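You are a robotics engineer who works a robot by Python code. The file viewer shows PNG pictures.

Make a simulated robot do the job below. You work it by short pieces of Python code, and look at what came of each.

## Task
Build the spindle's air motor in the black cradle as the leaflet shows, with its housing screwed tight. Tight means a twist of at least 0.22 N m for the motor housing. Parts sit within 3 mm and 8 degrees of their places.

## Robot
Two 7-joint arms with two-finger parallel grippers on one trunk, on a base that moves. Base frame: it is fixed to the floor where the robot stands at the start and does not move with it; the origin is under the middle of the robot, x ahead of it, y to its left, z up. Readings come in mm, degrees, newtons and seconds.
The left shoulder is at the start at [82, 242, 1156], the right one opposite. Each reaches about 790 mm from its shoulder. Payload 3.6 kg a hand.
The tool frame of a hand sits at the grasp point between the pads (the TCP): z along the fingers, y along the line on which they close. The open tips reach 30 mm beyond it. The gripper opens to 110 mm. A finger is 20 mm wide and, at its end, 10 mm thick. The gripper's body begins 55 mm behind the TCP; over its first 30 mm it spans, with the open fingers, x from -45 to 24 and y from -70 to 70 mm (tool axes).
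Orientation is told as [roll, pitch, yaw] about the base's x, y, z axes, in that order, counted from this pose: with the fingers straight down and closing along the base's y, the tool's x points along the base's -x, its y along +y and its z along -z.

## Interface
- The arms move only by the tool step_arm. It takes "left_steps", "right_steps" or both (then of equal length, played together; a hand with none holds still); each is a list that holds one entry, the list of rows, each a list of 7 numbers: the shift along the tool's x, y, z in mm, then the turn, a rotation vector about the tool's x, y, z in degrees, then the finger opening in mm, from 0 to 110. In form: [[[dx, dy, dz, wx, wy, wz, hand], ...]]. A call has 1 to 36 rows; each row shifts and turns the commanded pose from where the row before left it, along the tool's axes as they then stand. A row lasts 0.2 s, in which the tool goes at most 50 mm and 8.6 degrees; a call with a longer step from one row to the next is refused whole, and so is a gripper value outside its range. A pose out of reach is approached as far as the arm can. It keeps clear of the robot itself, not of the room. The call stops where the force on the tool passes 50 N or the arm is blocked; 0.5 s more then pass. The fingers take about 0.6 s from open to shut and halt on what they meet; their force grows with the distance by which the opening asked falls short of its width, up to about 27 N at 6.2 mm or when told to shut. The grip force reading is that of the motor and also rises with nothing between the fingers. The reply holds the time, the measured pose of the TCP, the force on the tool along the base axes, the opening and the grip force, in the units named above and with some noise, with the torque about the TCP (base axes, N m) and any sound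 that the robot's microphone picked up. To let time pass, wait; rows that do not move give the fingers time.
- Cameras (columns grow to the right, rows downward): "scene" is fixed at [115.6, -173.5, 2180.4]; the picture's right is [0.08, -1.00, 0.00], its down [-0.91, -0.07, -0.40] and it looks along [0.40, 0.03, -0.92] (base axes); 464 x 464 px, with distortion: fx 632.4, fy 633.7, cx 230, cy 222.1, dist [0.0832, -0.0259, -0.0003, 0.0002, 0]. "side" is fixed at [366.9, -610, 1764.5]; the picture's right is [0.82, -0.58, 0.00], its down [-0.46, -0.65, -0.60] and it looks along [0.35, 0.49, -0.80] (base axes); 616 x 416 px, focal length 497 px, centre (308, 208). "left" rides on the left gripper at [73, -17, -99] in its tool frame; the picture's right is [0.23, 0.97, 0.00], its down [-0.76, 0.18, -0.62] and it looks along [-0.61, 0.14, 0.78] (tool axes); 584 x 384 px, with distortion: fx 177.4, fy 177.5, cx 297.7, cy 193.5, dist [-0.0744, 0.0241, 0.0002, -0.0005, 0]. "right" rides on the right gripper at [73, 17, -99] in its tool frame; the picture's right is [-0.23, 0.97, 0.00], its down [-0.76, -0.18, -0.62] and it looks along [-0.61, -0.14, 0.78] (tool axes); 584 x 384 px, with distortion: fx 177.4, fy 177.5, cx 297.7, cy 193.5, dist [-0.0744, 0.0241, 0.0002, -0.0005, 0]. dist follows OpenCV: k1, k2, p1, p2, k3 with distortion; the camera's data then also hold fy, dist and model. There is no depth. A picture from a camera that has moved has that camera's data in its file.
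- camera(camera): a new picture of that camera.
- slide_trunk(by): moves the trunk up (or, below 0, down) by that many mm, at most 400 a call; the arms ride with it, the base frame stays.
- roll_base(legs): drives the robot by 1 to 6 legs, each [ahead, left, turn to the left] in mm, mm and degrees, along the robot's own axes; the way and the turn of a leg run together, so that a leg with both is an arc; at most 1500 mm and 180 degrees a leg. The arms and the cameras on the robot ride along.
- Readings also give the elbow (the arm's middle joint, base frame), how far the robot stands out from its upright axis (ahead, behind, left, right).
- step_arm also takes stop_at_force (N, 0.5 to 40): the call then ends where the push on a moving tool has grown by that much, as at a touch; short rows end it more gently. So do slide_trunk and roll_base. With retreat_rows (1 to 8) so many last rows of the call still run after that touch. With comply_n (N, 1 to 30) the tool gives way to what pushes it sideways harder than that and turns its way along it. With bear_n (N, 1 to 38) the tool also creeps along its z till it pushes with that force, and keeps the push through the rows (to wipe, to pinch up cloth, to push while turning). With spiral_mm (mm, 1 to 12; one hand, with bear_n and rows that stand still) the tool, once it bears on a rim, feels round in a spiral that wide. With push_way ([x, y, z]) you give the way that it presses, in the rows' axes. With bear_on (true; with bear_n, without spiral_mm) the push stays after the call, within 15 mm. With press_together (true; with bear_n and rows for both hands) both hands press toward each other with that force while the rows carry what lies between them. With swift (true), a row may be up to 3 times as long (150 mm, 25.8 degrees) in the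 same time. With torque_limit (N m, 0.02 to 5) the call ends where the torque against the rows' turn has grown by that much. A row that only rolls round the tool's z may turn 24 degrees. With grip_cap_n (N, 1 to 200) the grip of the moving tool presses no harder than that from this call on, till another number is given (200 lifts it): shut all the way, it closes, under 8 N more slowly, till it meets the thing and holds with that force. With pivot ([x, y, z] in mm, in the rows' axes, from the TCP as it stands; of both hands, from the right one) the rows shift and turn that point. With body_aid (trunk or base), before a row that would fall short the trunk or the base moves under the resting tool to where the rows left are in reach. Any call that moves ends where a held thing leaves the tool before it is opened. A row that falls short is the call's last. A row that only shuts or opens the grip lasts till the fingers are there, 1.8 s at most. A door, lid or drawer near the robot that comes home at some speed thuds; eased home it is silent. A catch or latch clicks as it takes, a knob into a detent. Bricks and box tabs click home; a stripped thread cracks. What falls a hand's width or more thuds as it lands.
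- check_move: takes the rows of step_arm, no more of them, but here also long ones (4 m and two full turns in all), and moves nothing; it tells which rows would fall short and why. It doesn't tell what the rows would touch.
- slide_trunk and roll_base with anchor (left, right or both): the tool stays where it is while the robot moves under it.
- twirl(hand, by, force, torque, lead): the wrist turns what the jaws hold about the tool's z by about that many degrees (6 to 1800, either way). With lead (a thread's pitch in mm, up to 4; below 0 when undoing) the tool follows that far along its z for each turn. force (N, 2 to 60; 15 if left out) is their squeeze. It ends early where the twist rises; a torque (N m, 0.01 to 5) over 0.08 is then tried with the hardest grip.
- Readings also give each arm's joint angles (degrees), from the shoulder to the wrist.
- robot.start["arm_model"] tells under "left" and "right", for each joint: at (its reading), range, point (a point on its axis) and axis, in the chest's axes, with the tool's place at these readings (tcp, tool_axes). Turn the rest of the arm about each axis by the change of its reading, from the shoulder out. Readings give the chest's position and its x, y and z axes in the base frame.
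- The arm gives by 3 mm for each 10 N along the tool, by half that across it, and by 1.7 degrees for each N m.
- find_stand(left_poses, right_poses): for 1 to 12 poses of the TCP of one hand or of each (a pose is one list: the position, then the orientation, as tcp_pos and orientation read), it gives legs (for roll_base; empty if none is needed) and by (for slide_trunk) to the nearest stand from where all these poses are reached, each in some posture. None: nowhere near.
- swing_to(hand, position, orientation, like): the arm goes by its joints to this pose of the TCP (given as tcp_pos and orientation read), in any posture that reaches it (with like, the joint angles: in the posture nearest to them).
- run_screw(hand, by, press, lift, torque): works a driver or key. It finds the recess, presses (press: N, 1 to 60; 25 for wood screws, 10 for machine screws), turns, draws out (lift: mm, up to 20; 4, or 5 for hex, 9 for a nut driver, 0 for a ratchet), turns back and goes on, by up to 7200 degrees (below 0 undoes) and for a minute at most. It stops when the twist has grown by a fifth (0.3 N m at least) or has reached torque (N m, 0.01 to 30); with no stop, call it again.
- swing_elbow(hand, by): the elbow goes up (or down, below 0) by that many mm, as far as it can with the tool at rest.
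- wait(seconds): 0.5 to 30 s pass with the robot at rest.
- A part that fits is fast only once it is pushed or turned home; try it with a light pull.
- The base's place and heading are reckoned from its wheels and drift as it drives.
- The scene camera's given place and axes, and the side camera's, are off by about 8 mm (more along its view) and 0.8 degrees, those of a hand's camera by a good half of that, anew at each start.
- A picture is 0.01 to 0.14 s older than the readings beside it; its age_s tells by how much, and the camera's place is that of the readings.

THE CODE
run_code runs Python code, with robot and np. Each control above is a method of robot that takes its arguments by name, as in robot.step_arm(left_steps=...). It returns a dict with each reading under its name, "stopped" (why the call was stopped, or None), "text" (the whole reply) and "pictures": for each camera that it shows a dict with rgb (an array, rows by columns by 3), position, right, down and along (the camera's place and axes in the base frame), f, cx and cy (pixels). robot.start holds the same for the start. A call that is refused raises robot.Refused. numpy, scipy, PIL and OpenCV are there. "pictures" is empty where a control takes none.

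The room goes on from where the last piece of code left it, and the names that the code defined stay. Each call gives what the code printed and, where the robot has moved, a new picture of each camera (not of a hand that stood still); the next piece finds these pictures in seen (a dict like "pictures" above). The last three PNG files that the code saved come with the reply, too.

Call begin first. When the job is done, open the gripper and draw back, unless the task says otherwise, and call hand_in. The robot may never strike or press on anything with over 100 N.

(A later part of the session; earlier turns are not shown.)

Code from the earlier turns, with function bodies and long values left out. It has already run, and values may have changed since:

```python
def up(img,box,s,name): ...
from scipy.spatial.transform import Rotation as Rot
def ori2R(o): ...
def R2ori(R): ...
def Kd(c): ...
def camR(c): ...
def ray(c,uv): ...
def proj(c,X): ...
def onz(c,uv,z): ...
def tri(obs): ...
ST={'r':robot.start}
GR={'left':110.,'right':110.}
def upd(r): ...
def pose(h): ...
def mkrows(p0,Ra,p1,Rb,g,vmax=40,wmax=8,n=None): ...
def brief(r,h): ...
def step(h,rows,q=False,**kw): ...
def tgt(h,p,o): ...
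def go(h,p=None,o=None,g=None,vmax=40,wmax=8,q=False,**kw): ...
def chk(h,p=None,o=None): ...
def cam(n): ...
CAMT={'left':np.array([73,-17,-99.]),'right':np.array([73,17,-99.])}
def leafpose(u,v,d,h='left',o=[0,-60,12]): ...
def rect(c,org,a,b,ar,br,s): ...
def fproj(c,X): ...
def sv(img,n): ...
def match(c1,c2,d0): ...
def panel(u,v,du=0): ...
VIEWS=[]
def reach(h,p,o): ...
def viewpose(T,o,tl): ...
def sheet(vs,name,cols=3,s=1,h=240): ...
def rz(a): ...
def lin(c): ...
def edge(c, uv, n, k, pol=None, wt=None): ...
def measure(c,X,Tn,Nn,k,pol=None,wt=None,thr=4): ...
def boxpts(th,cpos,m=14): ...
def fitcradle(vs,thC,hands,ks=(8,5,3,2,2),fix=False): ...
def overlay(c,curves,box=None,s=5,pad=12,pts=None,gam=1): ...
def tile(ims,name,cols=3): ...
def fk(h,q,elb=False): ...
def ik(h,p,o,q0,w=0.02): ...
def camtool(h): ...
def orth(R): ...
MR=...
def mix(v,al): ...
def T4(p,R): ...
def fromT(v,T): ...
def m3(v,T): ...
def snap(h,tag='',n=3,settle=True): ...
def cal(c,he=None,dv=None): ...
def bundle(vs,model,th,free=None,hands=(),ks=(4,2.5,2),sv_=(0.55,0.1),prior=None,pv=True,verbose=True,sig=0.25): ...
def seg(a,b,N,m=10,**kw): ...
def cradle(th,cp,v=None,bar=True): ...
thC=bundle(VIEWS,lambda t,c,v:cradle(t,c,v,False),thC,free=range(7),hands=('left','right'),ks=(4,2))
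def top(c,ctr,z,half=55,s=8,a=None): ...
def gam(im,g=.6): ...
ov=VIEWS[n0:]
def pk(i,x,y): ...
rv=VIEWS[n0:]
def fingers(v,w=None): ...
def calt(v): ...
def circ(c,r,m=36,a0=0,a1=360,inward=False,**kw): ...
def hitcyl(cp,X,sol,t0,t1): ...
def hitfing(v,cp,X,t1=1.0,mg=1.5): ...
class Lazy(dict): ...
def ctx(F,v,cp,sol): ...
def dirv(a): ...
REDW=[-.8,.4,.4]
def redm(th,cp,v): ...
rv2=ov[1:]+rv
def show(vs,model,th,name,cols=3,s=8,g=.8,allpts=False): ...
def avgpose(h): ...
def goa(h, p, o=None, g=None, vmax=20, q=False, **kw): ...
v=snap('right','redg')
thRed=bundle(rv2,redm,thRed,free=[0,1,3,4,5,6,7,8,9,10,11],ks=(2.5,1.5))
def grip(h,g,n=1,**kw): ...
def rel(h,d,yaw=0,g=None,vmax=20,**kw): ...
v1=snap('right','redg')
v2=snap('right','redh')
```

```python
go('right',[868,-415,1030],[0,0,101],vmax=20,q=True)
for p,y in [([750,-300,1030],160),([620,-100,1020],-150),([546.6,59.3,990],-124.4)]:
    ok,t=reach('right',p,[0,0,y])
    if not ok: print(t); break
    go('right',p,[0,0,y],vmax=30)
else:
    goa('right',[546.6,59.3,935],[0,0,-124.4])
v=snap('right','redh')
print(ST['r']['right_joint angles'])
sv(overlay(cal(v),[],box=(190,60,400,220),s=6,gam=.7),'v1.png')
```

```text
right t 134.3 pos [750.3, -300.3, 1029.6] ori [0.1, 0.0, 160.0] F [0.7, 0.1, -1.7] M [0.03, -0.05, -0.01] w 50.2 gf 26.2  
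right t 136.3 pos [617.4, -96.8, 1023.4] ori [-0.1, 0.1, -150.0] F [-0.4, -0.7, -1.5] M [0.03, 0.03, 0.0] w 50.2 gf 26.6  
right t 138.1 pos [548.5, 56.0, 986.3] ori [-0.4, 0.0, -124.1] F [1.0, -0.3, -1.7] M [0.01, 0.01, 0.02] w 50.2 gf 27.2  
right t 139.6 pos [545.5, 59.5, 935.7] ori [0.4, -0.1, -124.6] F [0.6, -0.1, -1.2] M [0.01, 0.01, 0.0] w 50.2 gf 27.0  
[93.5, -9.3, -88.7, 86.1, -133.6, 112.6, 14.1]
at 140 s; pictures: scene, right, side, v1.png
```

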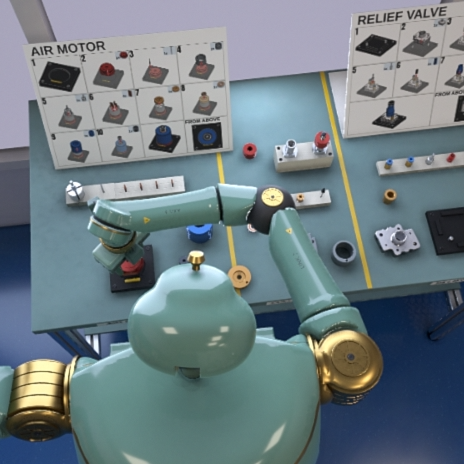

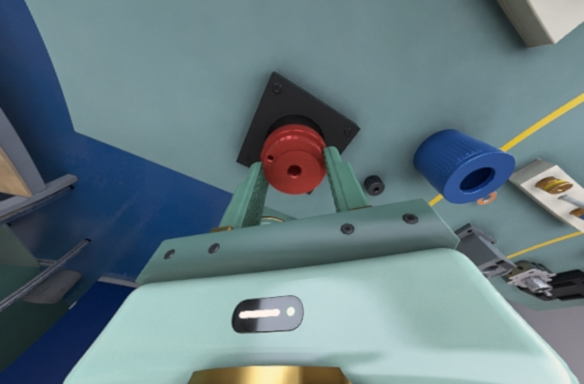

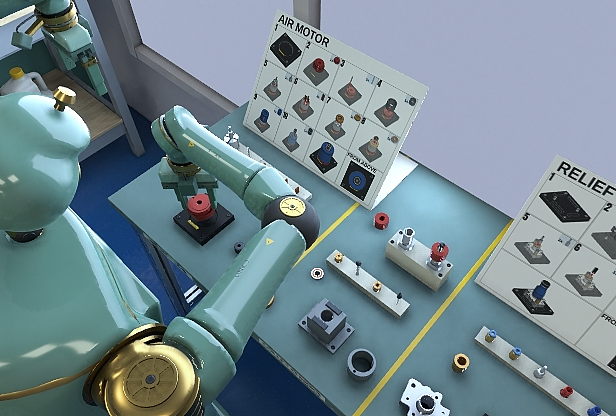

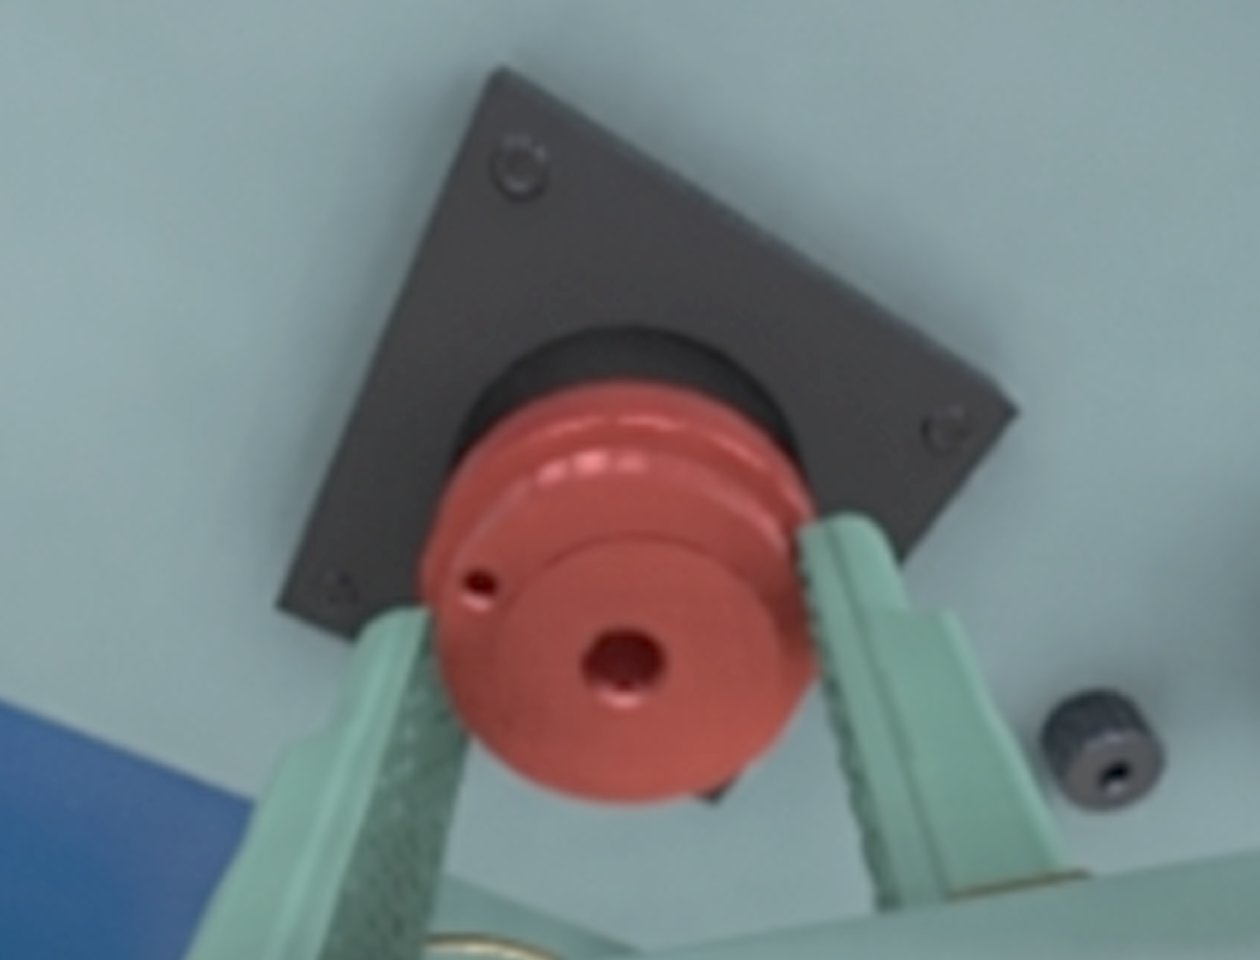

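```python
def cradleL(sol=()):
    def m(th,cp,v):
        F=cradle(th,cp,v,False)
        G=[]
        for f in F:
            f=seg(f['X'][0],f['X'][-1],f['N'][0],24,pol=1,thr=7,w=f['w'],sil=1,mg=2.5); G.append(f)
        return ctx(G,v,cp,list(sol))
    return m
def loc(v,sol=(),ks=(4,2),verbose=False):
    bundle([v],cradleL(sol),thC,free=[],ks=ks,verbose=verbose); return v['dv']
def truetcp(v):
    c=cal(v); Rv=Rot.from_rotvec(np.radians(v.get('dv',np.zeros(6))[3:])).as_matrix()
    p=v['npos']-v['nR']@MR[v['hand']].T@CAMT[v['hand']]
    return v['tp']+Rv@(p-v['tp'])+v.get('dv',np.zeros(6))[:3], Rv@v['nR']@MR[v['hand']].T
def heldred(v):
    p,_=truetcp(v); print('dv',loc(v,[(p[0],p[1],30,p[2]-43,p[2]-19)],verbose=True)); p,R=truetcp(v)
    th=thRed.copy(); th[:4]=[p[0],p[1],p[2]-42.5,102.7]
    th=bundle([v],redm,th,free=[0,1,2,3],pv=False,ks=(4,2,1.5),prior=[9,9,.5,9]+[1]*10)
    print('tcp',p,R2ori(R),'plate-cradle',th[:3]-thC[:3],th[3]-thC[3]-90); return th
th=heldred(v)
d=thC[:2]-th[:2]
rel('right',[d[0],d[1],870-th[2]],yaw=thC[3]+90-th[3],stop_at_force=4)
v=snap('right','redh'); th=heldred(v)
show([v],lambda t,c,v:redm(t,c,v)+cradleL([(t[0],t[1],30,t[2],t[2]+24)])(thC,c,v),th,'v2.png',1,s=7)
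```

```text
th [546.58  59.29 866.76  12.7   96.18  96.16  15.35 -33.   -27.    17.     1.     0.  ] 
 +- []
med|res| px [(0.03, 57)]
dv [ 0.05  0.04  0.59 -0.   -0.   -0.02]
th [547.46  60.13 894.46 102.73  29.3   11.82  25.97  22.09  23.96   5.32  21.28   2.27  20.     2.5 ] 
 +- [0.13 0.09 0.22 0.44]
med|res| px [(0.13, 57)]
tcp [546.52  59.55 936.87] [   0.42   -0.08 -124.61] plate-cradle [ 0.88  0.84 27.7 ] 0.02446060703377384
right t 141.4 pos [546.7, 57.3, 913.7] ori [0.4, -0.1, -124.6] F [0.2, 0.3, -2.1] M [0.02, 0.02, -0.03] w 50.2 gf 27.2  
th [546.58  59.29 866.76  12.7   96.18  96.16  15.35 -33.   -27.    17.     1.     0.  ] 
 +- []
med|res| px [(0.04, 68)]
dv [ 0.03  0.67 -0.2   0.02 -0.    0.04]
th [546.88  58.74 871.49 102.25  29.3   11.82  25.97  22.09  23.96   5.32  21.28   2.27  20.     2.5 ] 
 +- [0.13 0.1  0.22 0.44]
med|res| px [(0.16, 57)]
tcp [545.78  57.98 913.04] [   0.4    -0.07 -124.6 ] plate-cradle [ 0.3  -0.55  4.73] -0.44673952509782566
at 142 s; pictures: scene, right, side, v2.png
```

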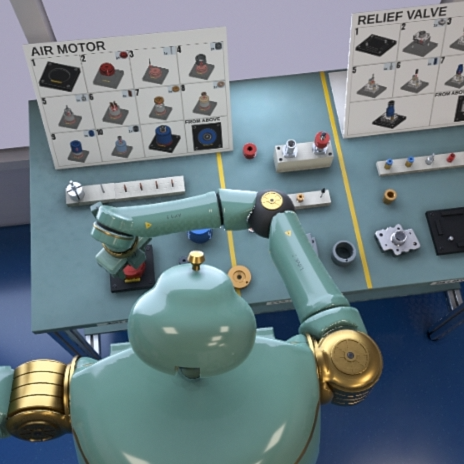

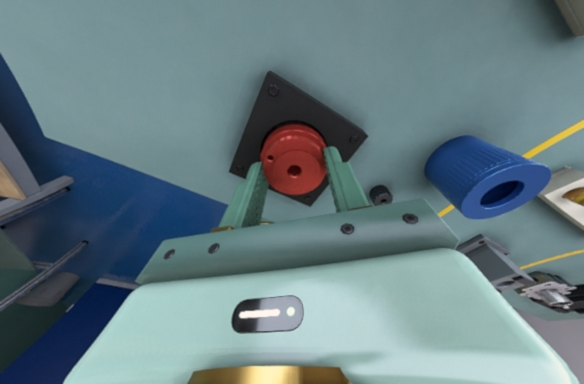

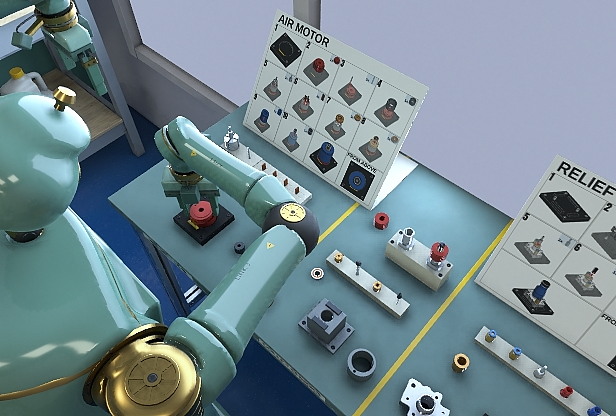

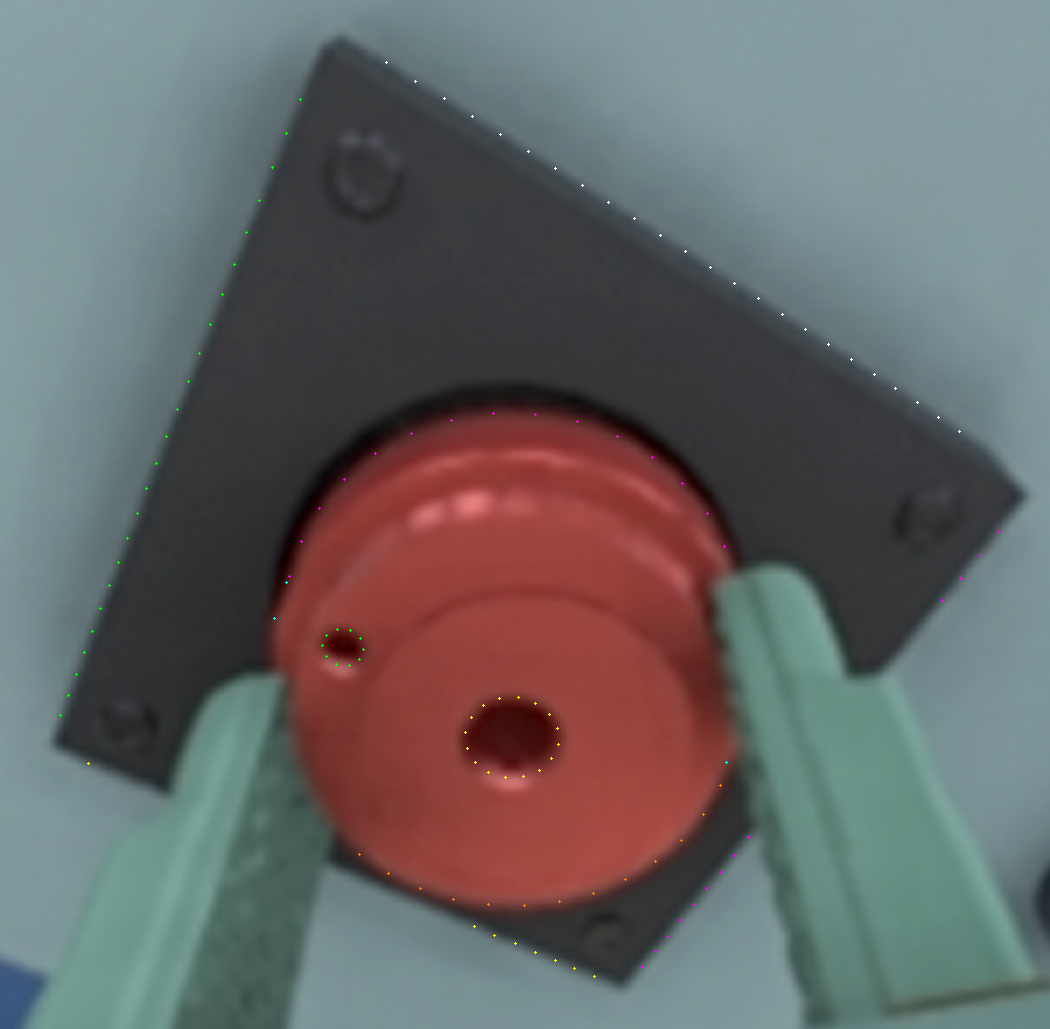

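```python
rel('right',[-0.3,0.5,-2],vmax=2)
r=rel('right',[0,0,-12],vmax=1,stop_at_force=6)
v=snap('right','redh'); print(ST['r']['right_mean force']); th=heldred(v)
```

```text
right t 142.5 pos [544.4, 59.2, 911.6] ori [0.4, -0.1, -124.6] F [1.3, -0.1, -0.2] M [-0.05, 0.0, 0.01] w 50.2 gf 27.0  
right t 144.5 pos [545.3, 59.9, 906.2] ori [0.4, 0.0, -124.6] F [1.6, -0.2, -1.3] M [0.04, -0.06, 0.02] w 50.2 gf 27.5 STOP stopped in row 7 (right hand): the force on the tool changed by as much as was asked; the commanded pose now lies on the row's line, as far along as the tool got
[1.26, 0.95, -1.0]
th [546.58  59.29 866.76  12.7   96.18  96.16  15.35 -33.   -27.    17.     1.     0.  ] 
 +- []
med|res| px [(0.03, 73)]
dv [ 0.29 -0.02  0.15 -0.   -0.02  0.03]
th [546.74  59.9  864.79 101.99  29.3   11.82  25.97  22.09  23.96   5.32  21.28   2.27  20.     2.5 ] 
 +- [0.12 0.09 0.22 0.45]
med|res| px [(0.15, 57)]
tcp [545.81  59.23 906.66] [   0.37    0.05 -124.58] plate-cradle [ 0.17  0.61 -1.97] -0.7128334123730582
at 145 s; pictures: scene, right, side
```

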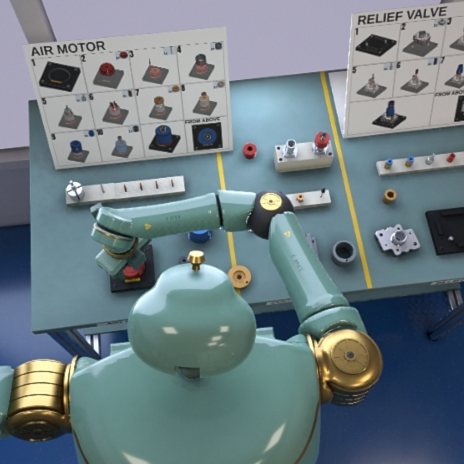

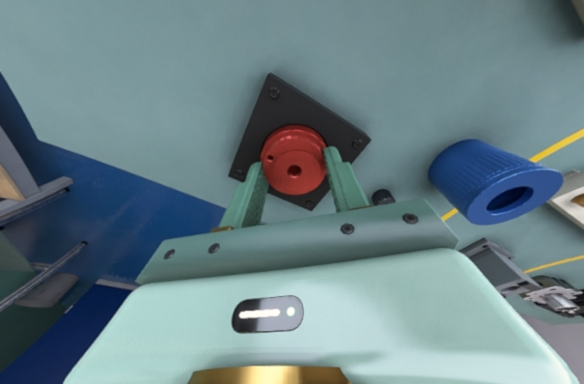

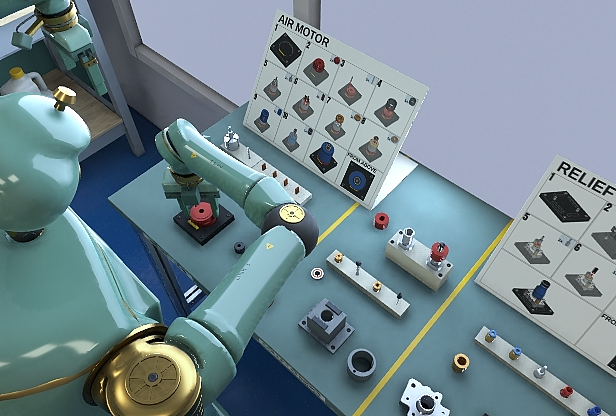

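```python
r=step('right',[[0,0,0,0,0,0,0]]*8,bear_n=8); print(r['text'])
v=snap('right','redh'); print(ST['r']['right_mean force']); th=heldred(v)
```

```text
right t 146.8 pos [545.5, 59.7, 906.1] ori [0.1, 0.1, -124.6] F [2.8, 0.7, 5.7] M [0.13, 0.12, 0.03] w 50.2 gf 27.0   left_mean force=[0.05, 0.08, 0.11] right_mean force=[2.4, 1.05, 5.58]
time_s: 146.8
left_tcp_pos: [465.7, 339.6, 1127.7]
left_orientation: [0.2, -0.1, 11.1]
left_wrist_force: [0.1, 0.0, 0.2]
left_mean force: [0.05, 0.08, 0.11]
left_moment: [-0.02, -0.02, 0.0]
left_gripper_width: 110.1
left_grip_force: 0.0
left_joint angles: [169.5, 80.5, -133.2, 116.0, 164.0, -139.8, 88.5]
left_elbow: [209.3, 417.7, 1216.7]
right_tcp_pos: [545.5, 59.7, 906.1]
right_orientation: [0.1, 0.1, -124.6]
right_wrist_force: [2.8, 0.7, 5.7]
right_mean force: [2.4, 1.05, 5.58]
right_moment: [0.13, 0.12, 0.03]
right_gripper_width: 50.2
right_grip_force: 27.0
right_joint angles: [90.2, -9.0, -90.9, 85.6, -135.2, 109.3, 15.4]
right_elbow: [598.2, -229.2, 1102.7]
right joints allow a turn about the tool's z of: [170.0, -200.0]
trunk travel left (down, up): [-272.0, 491.0]
robot x, y, heading: [194.2, -140.8, 11.1]
stands out: [477.0, 322.0, 615.0, 303.0]
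chest position: [252.5, -127.3, 1156.8]
chest axes: [[0.9657, 0.192, -0.1746], [-0.195, 0.9808, -0.0002], [0.1712, 0.0343, 0.9846]]
[2.35, 1.71, 5.72]
th [546.58  59.29 866.76  12.7   96.18  96.16  15.35 -33.   -27.    17.     1.     0.  ] 
 +- []
med|res| px [(0.04, 73)]
dv [ 0.54 -0.59  0.46 -0.02 -0.02  0.02]
th [546.75  59.75 864.51 102.06  29.3   11.82  25.97  22.09  23.96   5.32  21.28   2.27  20.     2.5 ] 
 +- [0.12 0.09 0.21 0.44]
med|res| px [(0.13, 57)]
tcp [545.95  59.01 906.43] [   0.11    0.14 -124.59] plate-cradle [ 0.17  0.46 -2.25] -0.6385901147096149
at 147 s; pictures: scene, side
```

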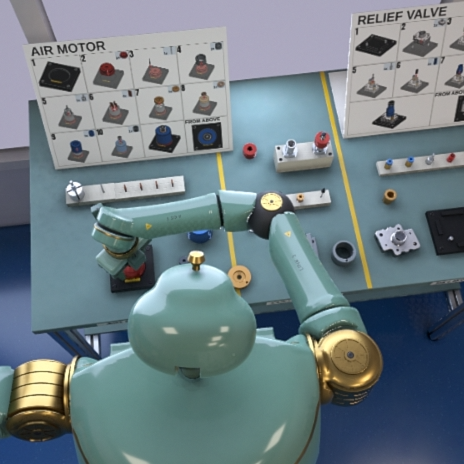

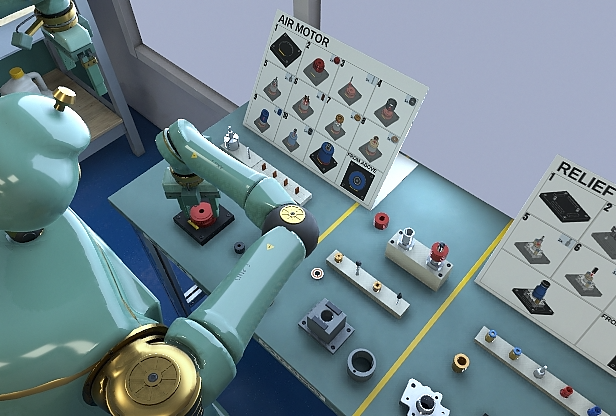

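```python
def redm2(th,cp,v):
    F=redm(th,cp,v); x,y,z,a,rf,hf=th[:6]; df,da=th[14:16]; n=dirv(a+90+da); t=dirv(a+da); o=np.array([x,y,z])+n*df
    zz=0 if (cp[:2]-np.array([868,-410]))@dirv(58)[:2]>25 else hf
    return F+ctx([seg(o-t*12+[0,0,zz],o+t*12+[0,0,zz],n,12,wt=REDW,thr=8,sil=1)],v,cp,[(x,y,th[6],z+hf,z+th[7])])
t2=bundle(rv2[:5],redm2,np.r_[thRed,25.5,0],free=[14,15],pv=False,ks=(2,1.5))
show(rv2[1:5],redm2,t2,'v1.png',2,s=12)
c=cam('side'); up(c['rgb'],(165,175,245,250),10,'v2.png')
```

```text
th [ 868.05 -410.09  851.    -32.13   29.3    11.82   25.97   22.09   23.96    5.32   21.28    2.27   20.      2.5    26.18    1.6 ] 
 +- [0.11 0.81]
med|res| px [(0.16, 69), (0.17, 71), (0.14, 77), (0.16, 76), (0.13, 76)]
at 147 s; pictures: v1.png, v2.png
```

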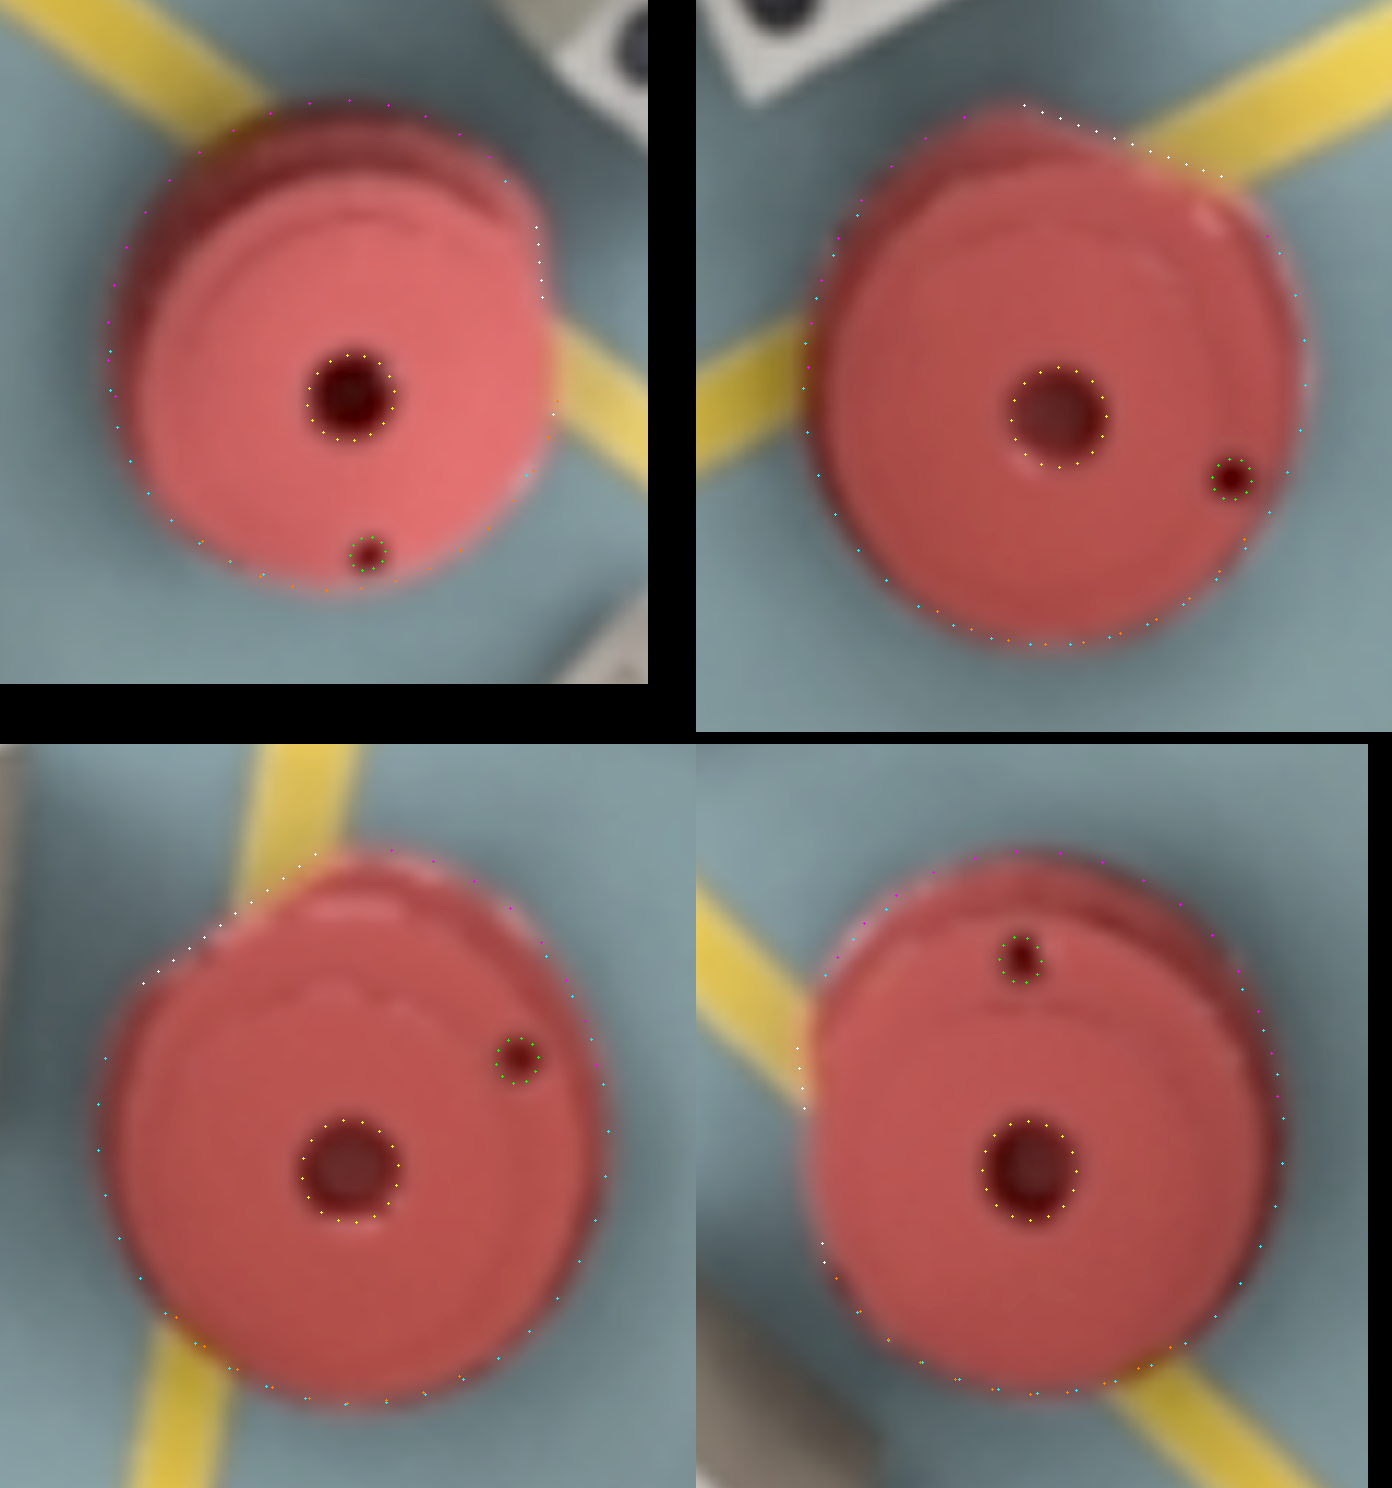

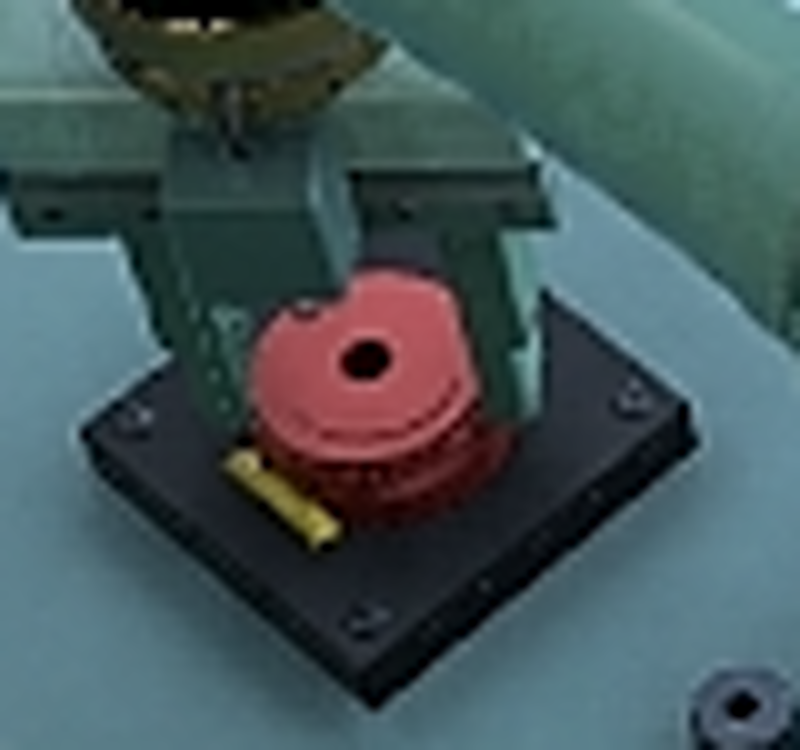

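```python
rel('right',[0.5,0.2,2],yaw=-1.3)
r=step('right',[[0,0,0,0,0,0,0]]*10,bear_n=8)
v=snap('right','redh'); print(ST['r']['right_mean force'],ST['r']['right_moment']); th=heldred(v)
```

```text
right t 147.8 pos [545.7, 59.5, 906.2] ori [0.3, -0.1, -125.8] F [3.0, 0.3, 0.1] M [0.12, -0.03, 0.08] w 50.2 gf 26.3  
right t 149.9 pos [545.8, 59.6, 906.1] ori [0.2, -0.1, -125.8] F [3.1, -1.3, 6.6] M [0.07, 0.03, 0.08] w 50.2 gf 27.2   left_mean force=[-0.07, -0.11, 0.05] right_mean force=[2.38, -1.39, 5.83]
[2.19, -0.98, 6.07] [0.1, 0.04, 0.09]
th [546.58  59.29 866.76  12.7   96.18  96.16  15.35 -33.   -27.    17.     1.     0.  ] 
 +- []
med|res| px [(0.04, 75)]
dv [-0.16 -0.    0.12 -0.   -0.    0.01]
th [547.02  59.53 864.53 100.68  29.3   11.82  25.97  22.09  23.96   5.32  21.28   2.27  20.     2.5 ] 
 +- [0.13 0.09 0.21 0.43]
med|res| px [(0.11, 57)]
tcp [546.27  58.95 906.51] [   0.25   -0.11 -125.76] plate-cradle [ 0.45  0.24 -2.23] -2.0169935898970124
at 150 s; pictures: scene, side
```

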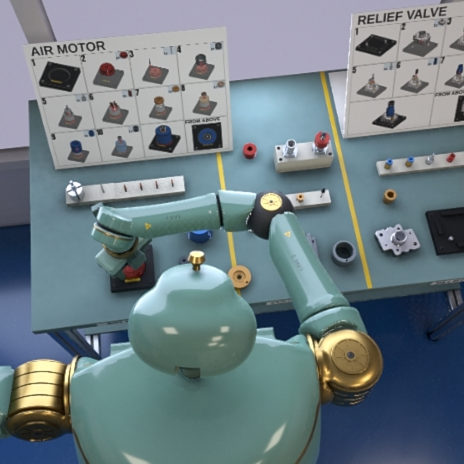

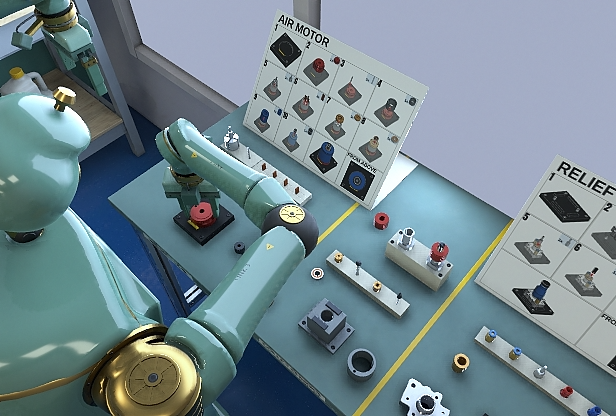

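```python
rel('right',[0.3,0,1.5],yaw=1.3)
upd(robot.wait(seconds=0.5)); print(ST['r']['right_mean force'],ST['r']['right_moment'])
grip('right',56); grip('right',70)
v=snap('right','reds'); sv_red=[v]
def seatedred(vs,th0,free=(0,1,2,3)):
    for v in vs: loc(v,[(thC[0],thC[1],30,thC[2],thC[2]+23)])
    th=bundle(vs,redm,th0,free=free,pv=False,ks=(3,2,1.5)); print('plate-cradle',th[:3]-thC[:3],th[3]-thC[3]-90); return th
th=seatedred([v],th)
rel('right',[0,0,45],q=True)
sv_red.append(snap('right','reds'))
for o,tl in [([0,-20,-80],[15,0,75]),([0,-25,-20],[15,0,75]),([0,-25,13],[15,0,75])]:
    p=viewpose([thC[0],thC[1],880],o,tl); ok,t=reach('right',p,o)
    if ok: go('right',p,o,q=True); sv_red.append(snap('right','reds'))
    else: print(t)
th2=seatedred(sv_red,th)
show(sv_red,lambda t,c,v:redm(t,c,v)+cradleL([(t[0],t[1],30,t[2],t[2]+24)])(thC,c,v),th2,'v2.png',3,s=4.5)
```

```text
right t 150.9 pos [545.5, 60.0, 906.1] ori [0.1, -0.2, -124.8] F [1.7, 0.2, 1.3] M [0.05, 0.03, 0.01] w 50.2 gf 26.9  
[1.4, 0.34, 1.29] [0.03, 0.05, 0.05]
right t 152.0 pos [546.4, 59.5, 906.0] ori [0.2, -0.3, -124.8] F [0.7, -0.1, 0.5] M [-0.01, 0.03, -0.02] w 58.4 gf 10.1   left_mean force=[-0.09, -0.04, -0.15] right_mean force=[0.95, -0.46, 0.88]
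right t 153.0 pos [546.2, 59.2, 906.0] ori [0.2, -0.3, -124.3] F [0.0, -0.4, 0.7] M [-0.01, -0.01, -0.02] w 69.3 gf 0.1   left_mean force=[0.05, -0.05, 0.07] right_mean force=[0.03, -0.12, 0.07]
th [547.25  60.32 864.78 104.34  29.3   11.82  25.97  22.09  23.96   5.32  21.28   2.27  20.     2.5 ] 
 +- [0.12 0.09 0.2  0.42]
med|res| px [(0.19, 72)]
plate-cradle [ 0.68  1.03 -1.98] 1.6420225646174345
right hand would fall short: row 1 (row 1: joint 2 at its end (1 is at the shoulder); short by 2.0 mm and 6.0 degrees; another posture of the arm reaches the last pose; with body_aid the robot looks for a place from which the rows are in reach)
th [546.79  59.84 863.94 104.6   29.3   11.82  25.97  22.09  23.96   5.32  21.28   2.27  20.     2.5 ] 
 +- [0.04 0.04 0.05 0.23]
med|res| px [(0.23, 72), (0.27, 72), (0.25, 65), (0.22, 62)]
plate-cradle [ 0.21  0.55 -2.82] 1.8980974133033044
at 161 s; pictures: scene, right, side
```

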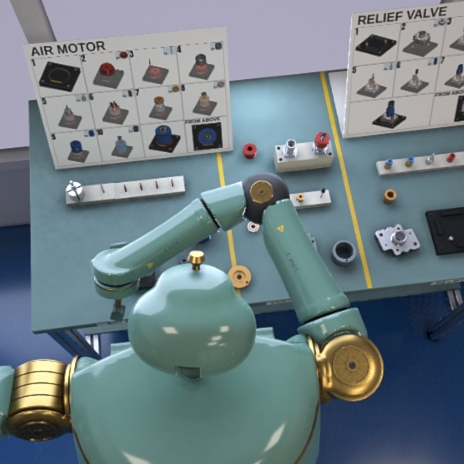

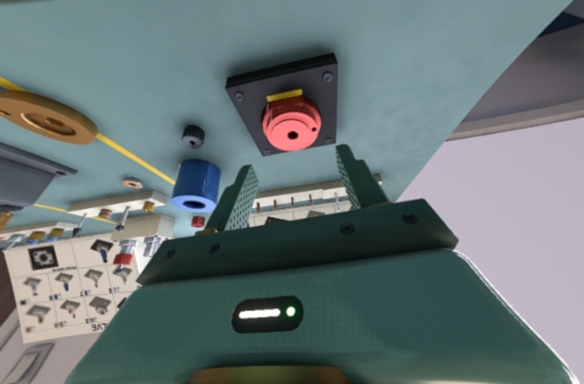

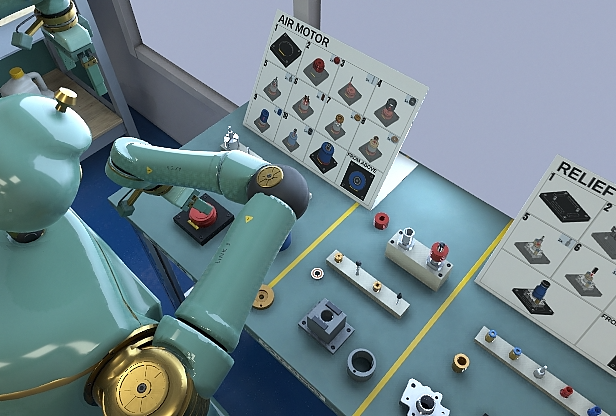

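View /workdir/runs/start0/v2.png

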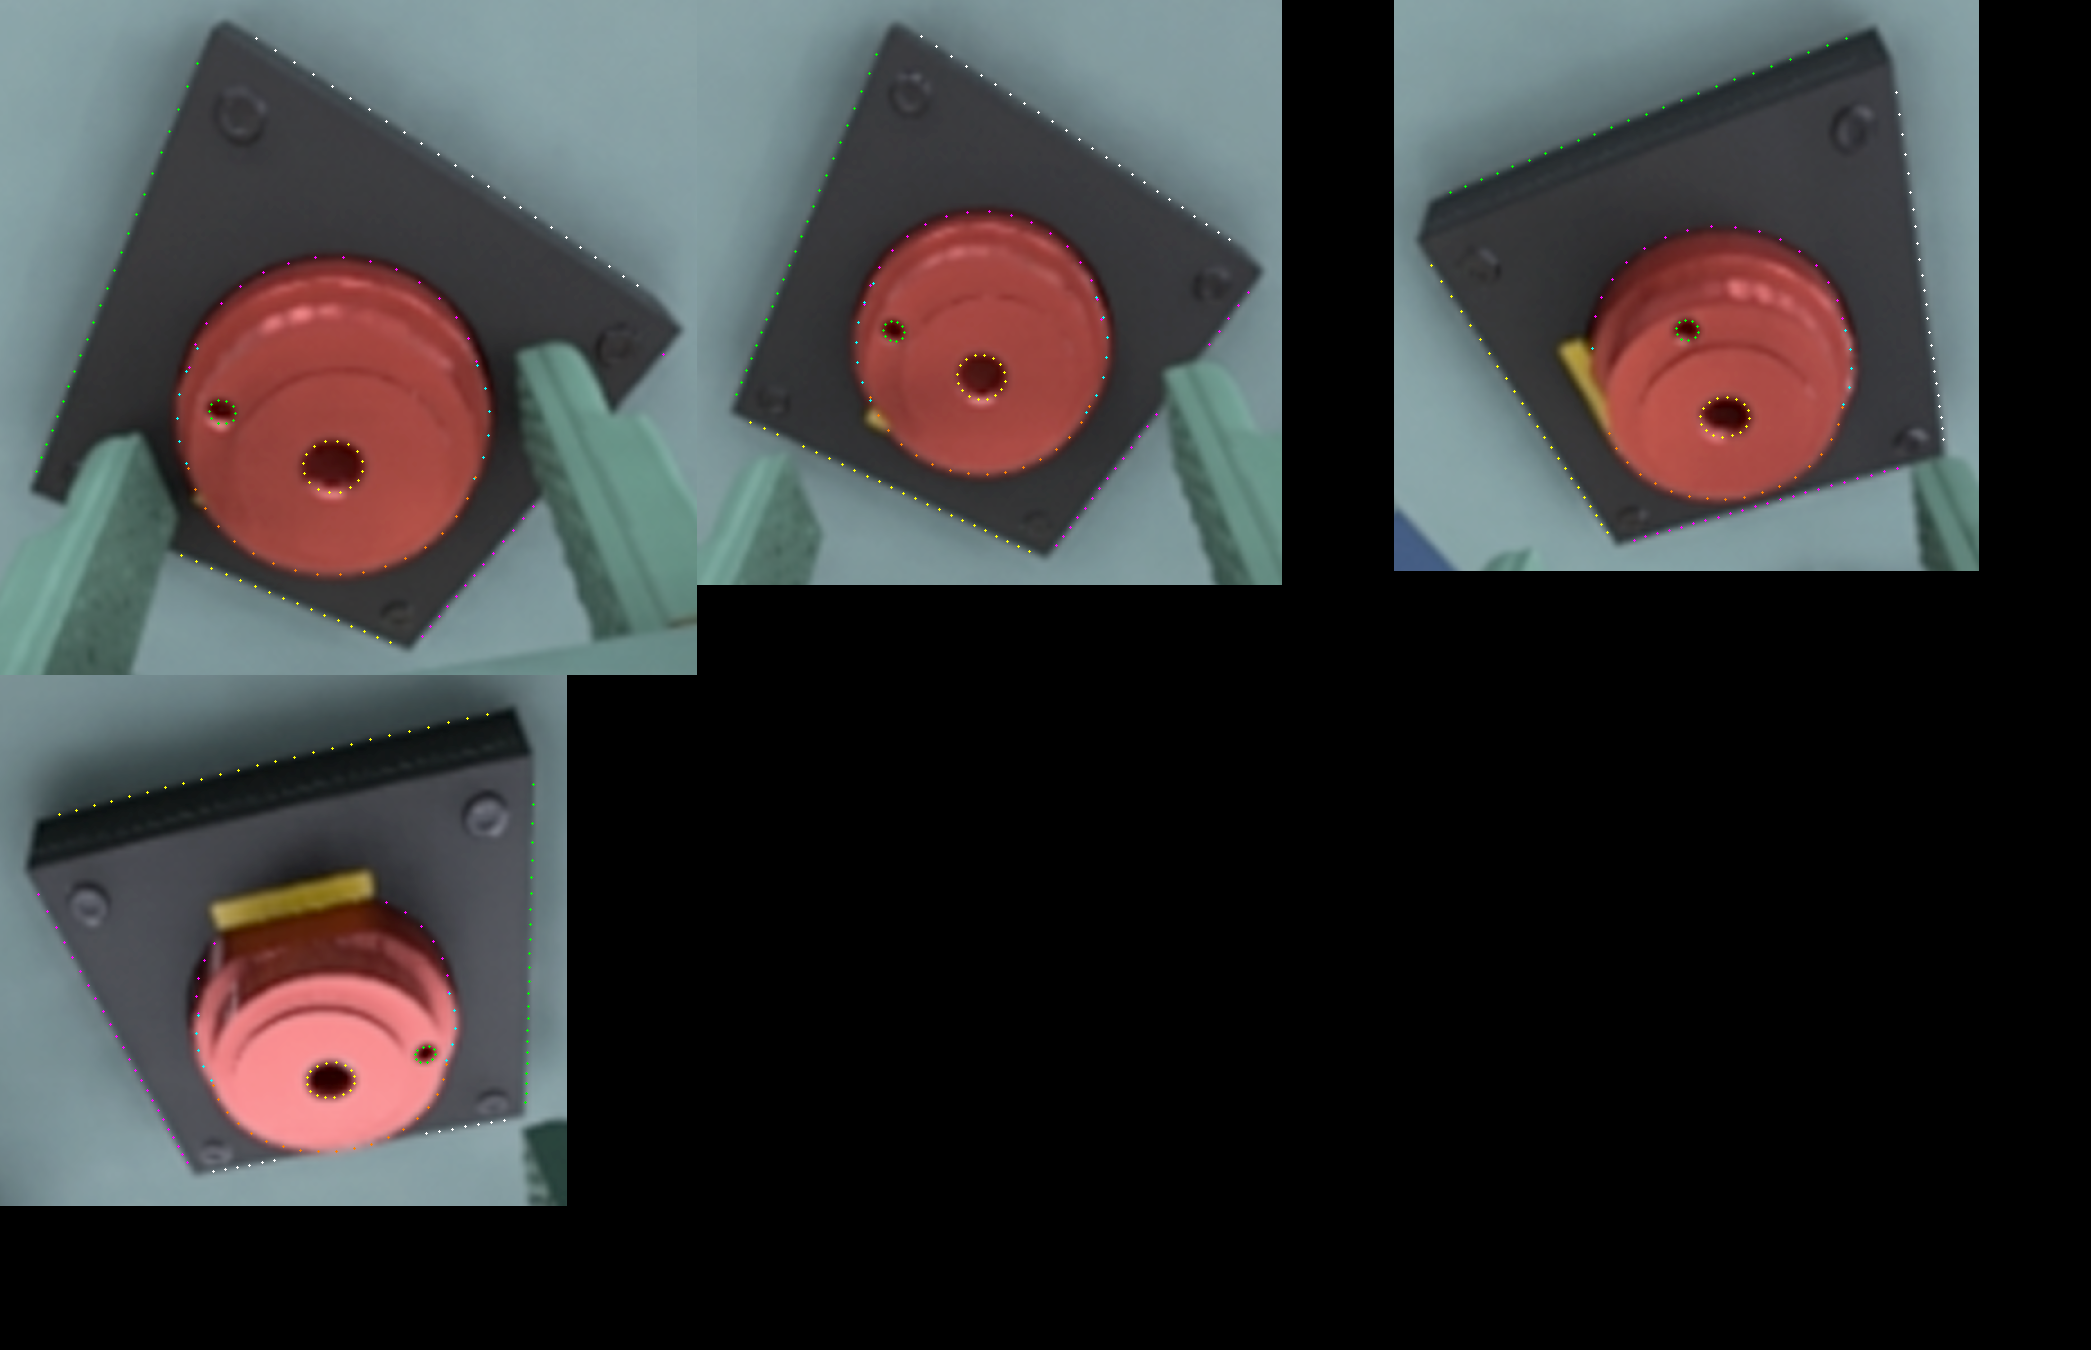

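```python
go('right',[580,0,1020],[0,0,0],q=True); go('right',[640,-400,1010],[0,0,0],g=90)
go('left',[540,200,1080],[0,0,13],q=True)
print(ST['r']['text'])
LR=[]
for o,tl in [([0,-30,13],[20,0,70]),([0,0,13],[35,0,70]),([0,0,-40],[30,0,70]),([0,-30,-77],[20,0,70]),([0,0,-77],[35,0,70]),([0,0,-130],[30,0,70])]:
    p=viewpose([thC[0],thC[1],880],o,tl); ok,t=reach('left',p,o)
    if ok: go('left',p,o,q=True); LR.append(snap('left','reds')); print(ST['r']['left_joint angles'])
    else: print(t)
thRS=seatedred(LR,th2,free=range(12))
show(LR,lambda t,c,v:redm(t,c,v),thRS,'v2.png',3,s=7)
```

```text
right t 165.2 pos [642.6, -400.0, 1011.0] ori [-0.1, -0.3, -0.1] F [0.0, 0.5, 0.2] M [-0.02, 0.0, 0.02] w 89.9 gf 0.0  
time_s: 166.7
left_tcp_pos: [539.7, 197.2, 1081.3]
left_orientation: [0.1, 0.4, 12.7]
left_wrist_force: [-0.4, -0.2, -0.2]
left_moment: [0.0, -0.03, -0.04]
left_gripper_width: 110.1
left_grip_force: 0.1
left_joint angles: [142.0, 57.9, -116.1, 120.9, 147.9, -107.5, 93.5]
left_elbow: [320.2, 392.1, 1266.1]
right_tcp_pos: [642.6, -400.1, 1010.9]
right_orientation: [-0.2, -0.3, -0.1]
right_wrist_force: [-1.1, 0.3, -1.0]
right_moment: [0.0, 0.0, 0.01]
right_gripper_width: 89.9
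right_grip_force: 0.1
right_joint angles: [112.4, 77.0, -93.6, 125.5, -122.5, 116.9, -159.1]
right_elbow: [473.8, -633.5, 1173.0]
left joints allow a turn about the tool's z of: [300.0, -90.0]
trunk travel left (down, up): [-272.0, 492.0]
robot x, y, heading: [194.2, -140.8, 11.2]
stands out: [464.0, 322.0, 564.0, 606.0]
chest position: [253.4, -126.8, 1155.7]
chest axes: [[0.9653, 0.1921, -0.177], [-0.1951, 0.9808, 0.0001], [0.1736, 0.0344, 0.9842]]
left hand would fall short: row 4, 5 (row 4: joint 4 at its end (1 is at the shoulder); short by 10.0 mm and 2.0 degrees; the last pose is in reach with the trunk moved by 50.0 mm; with body_aid the robot looks for a place from which the rows are in reach)
[119.8, 33.8, -114.9, 117.9, 122.4, -83.5, 105.2]
[112.9, 30.9, -106.7, 119.7, 121.3, -90.7, 62.5]
[93.4, 60.4, -90.3, 131.0, 112.7, -69.7, -1.5]
[110.0, 30.3, -102.7, 122.2, 121.6, -94.6, 30.9]
[103.3, 34.7, -96.1, 128.8, 121.2, -102.5, -15.2]
th [546.77  59.77 866.93 104.46  29.72   7.81  25.7   18.88  20.79   5.6   21.67   2.44  20.     2.5 ] 
 +- [0.03 0.03 0.25 0.15 0.03 0.31 0.06 0.27 0.28 0.03 0.06 0.03]
med|res| px [(0.14, 75), (0.18, 73), (0.17, 60), (0.15, 79), (0.13, 76)]
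plate-cradle [0.19 0.48 0.16] 1.7590072655534073
at 177 s; pictures: scene, right, left, side, v2.png
```

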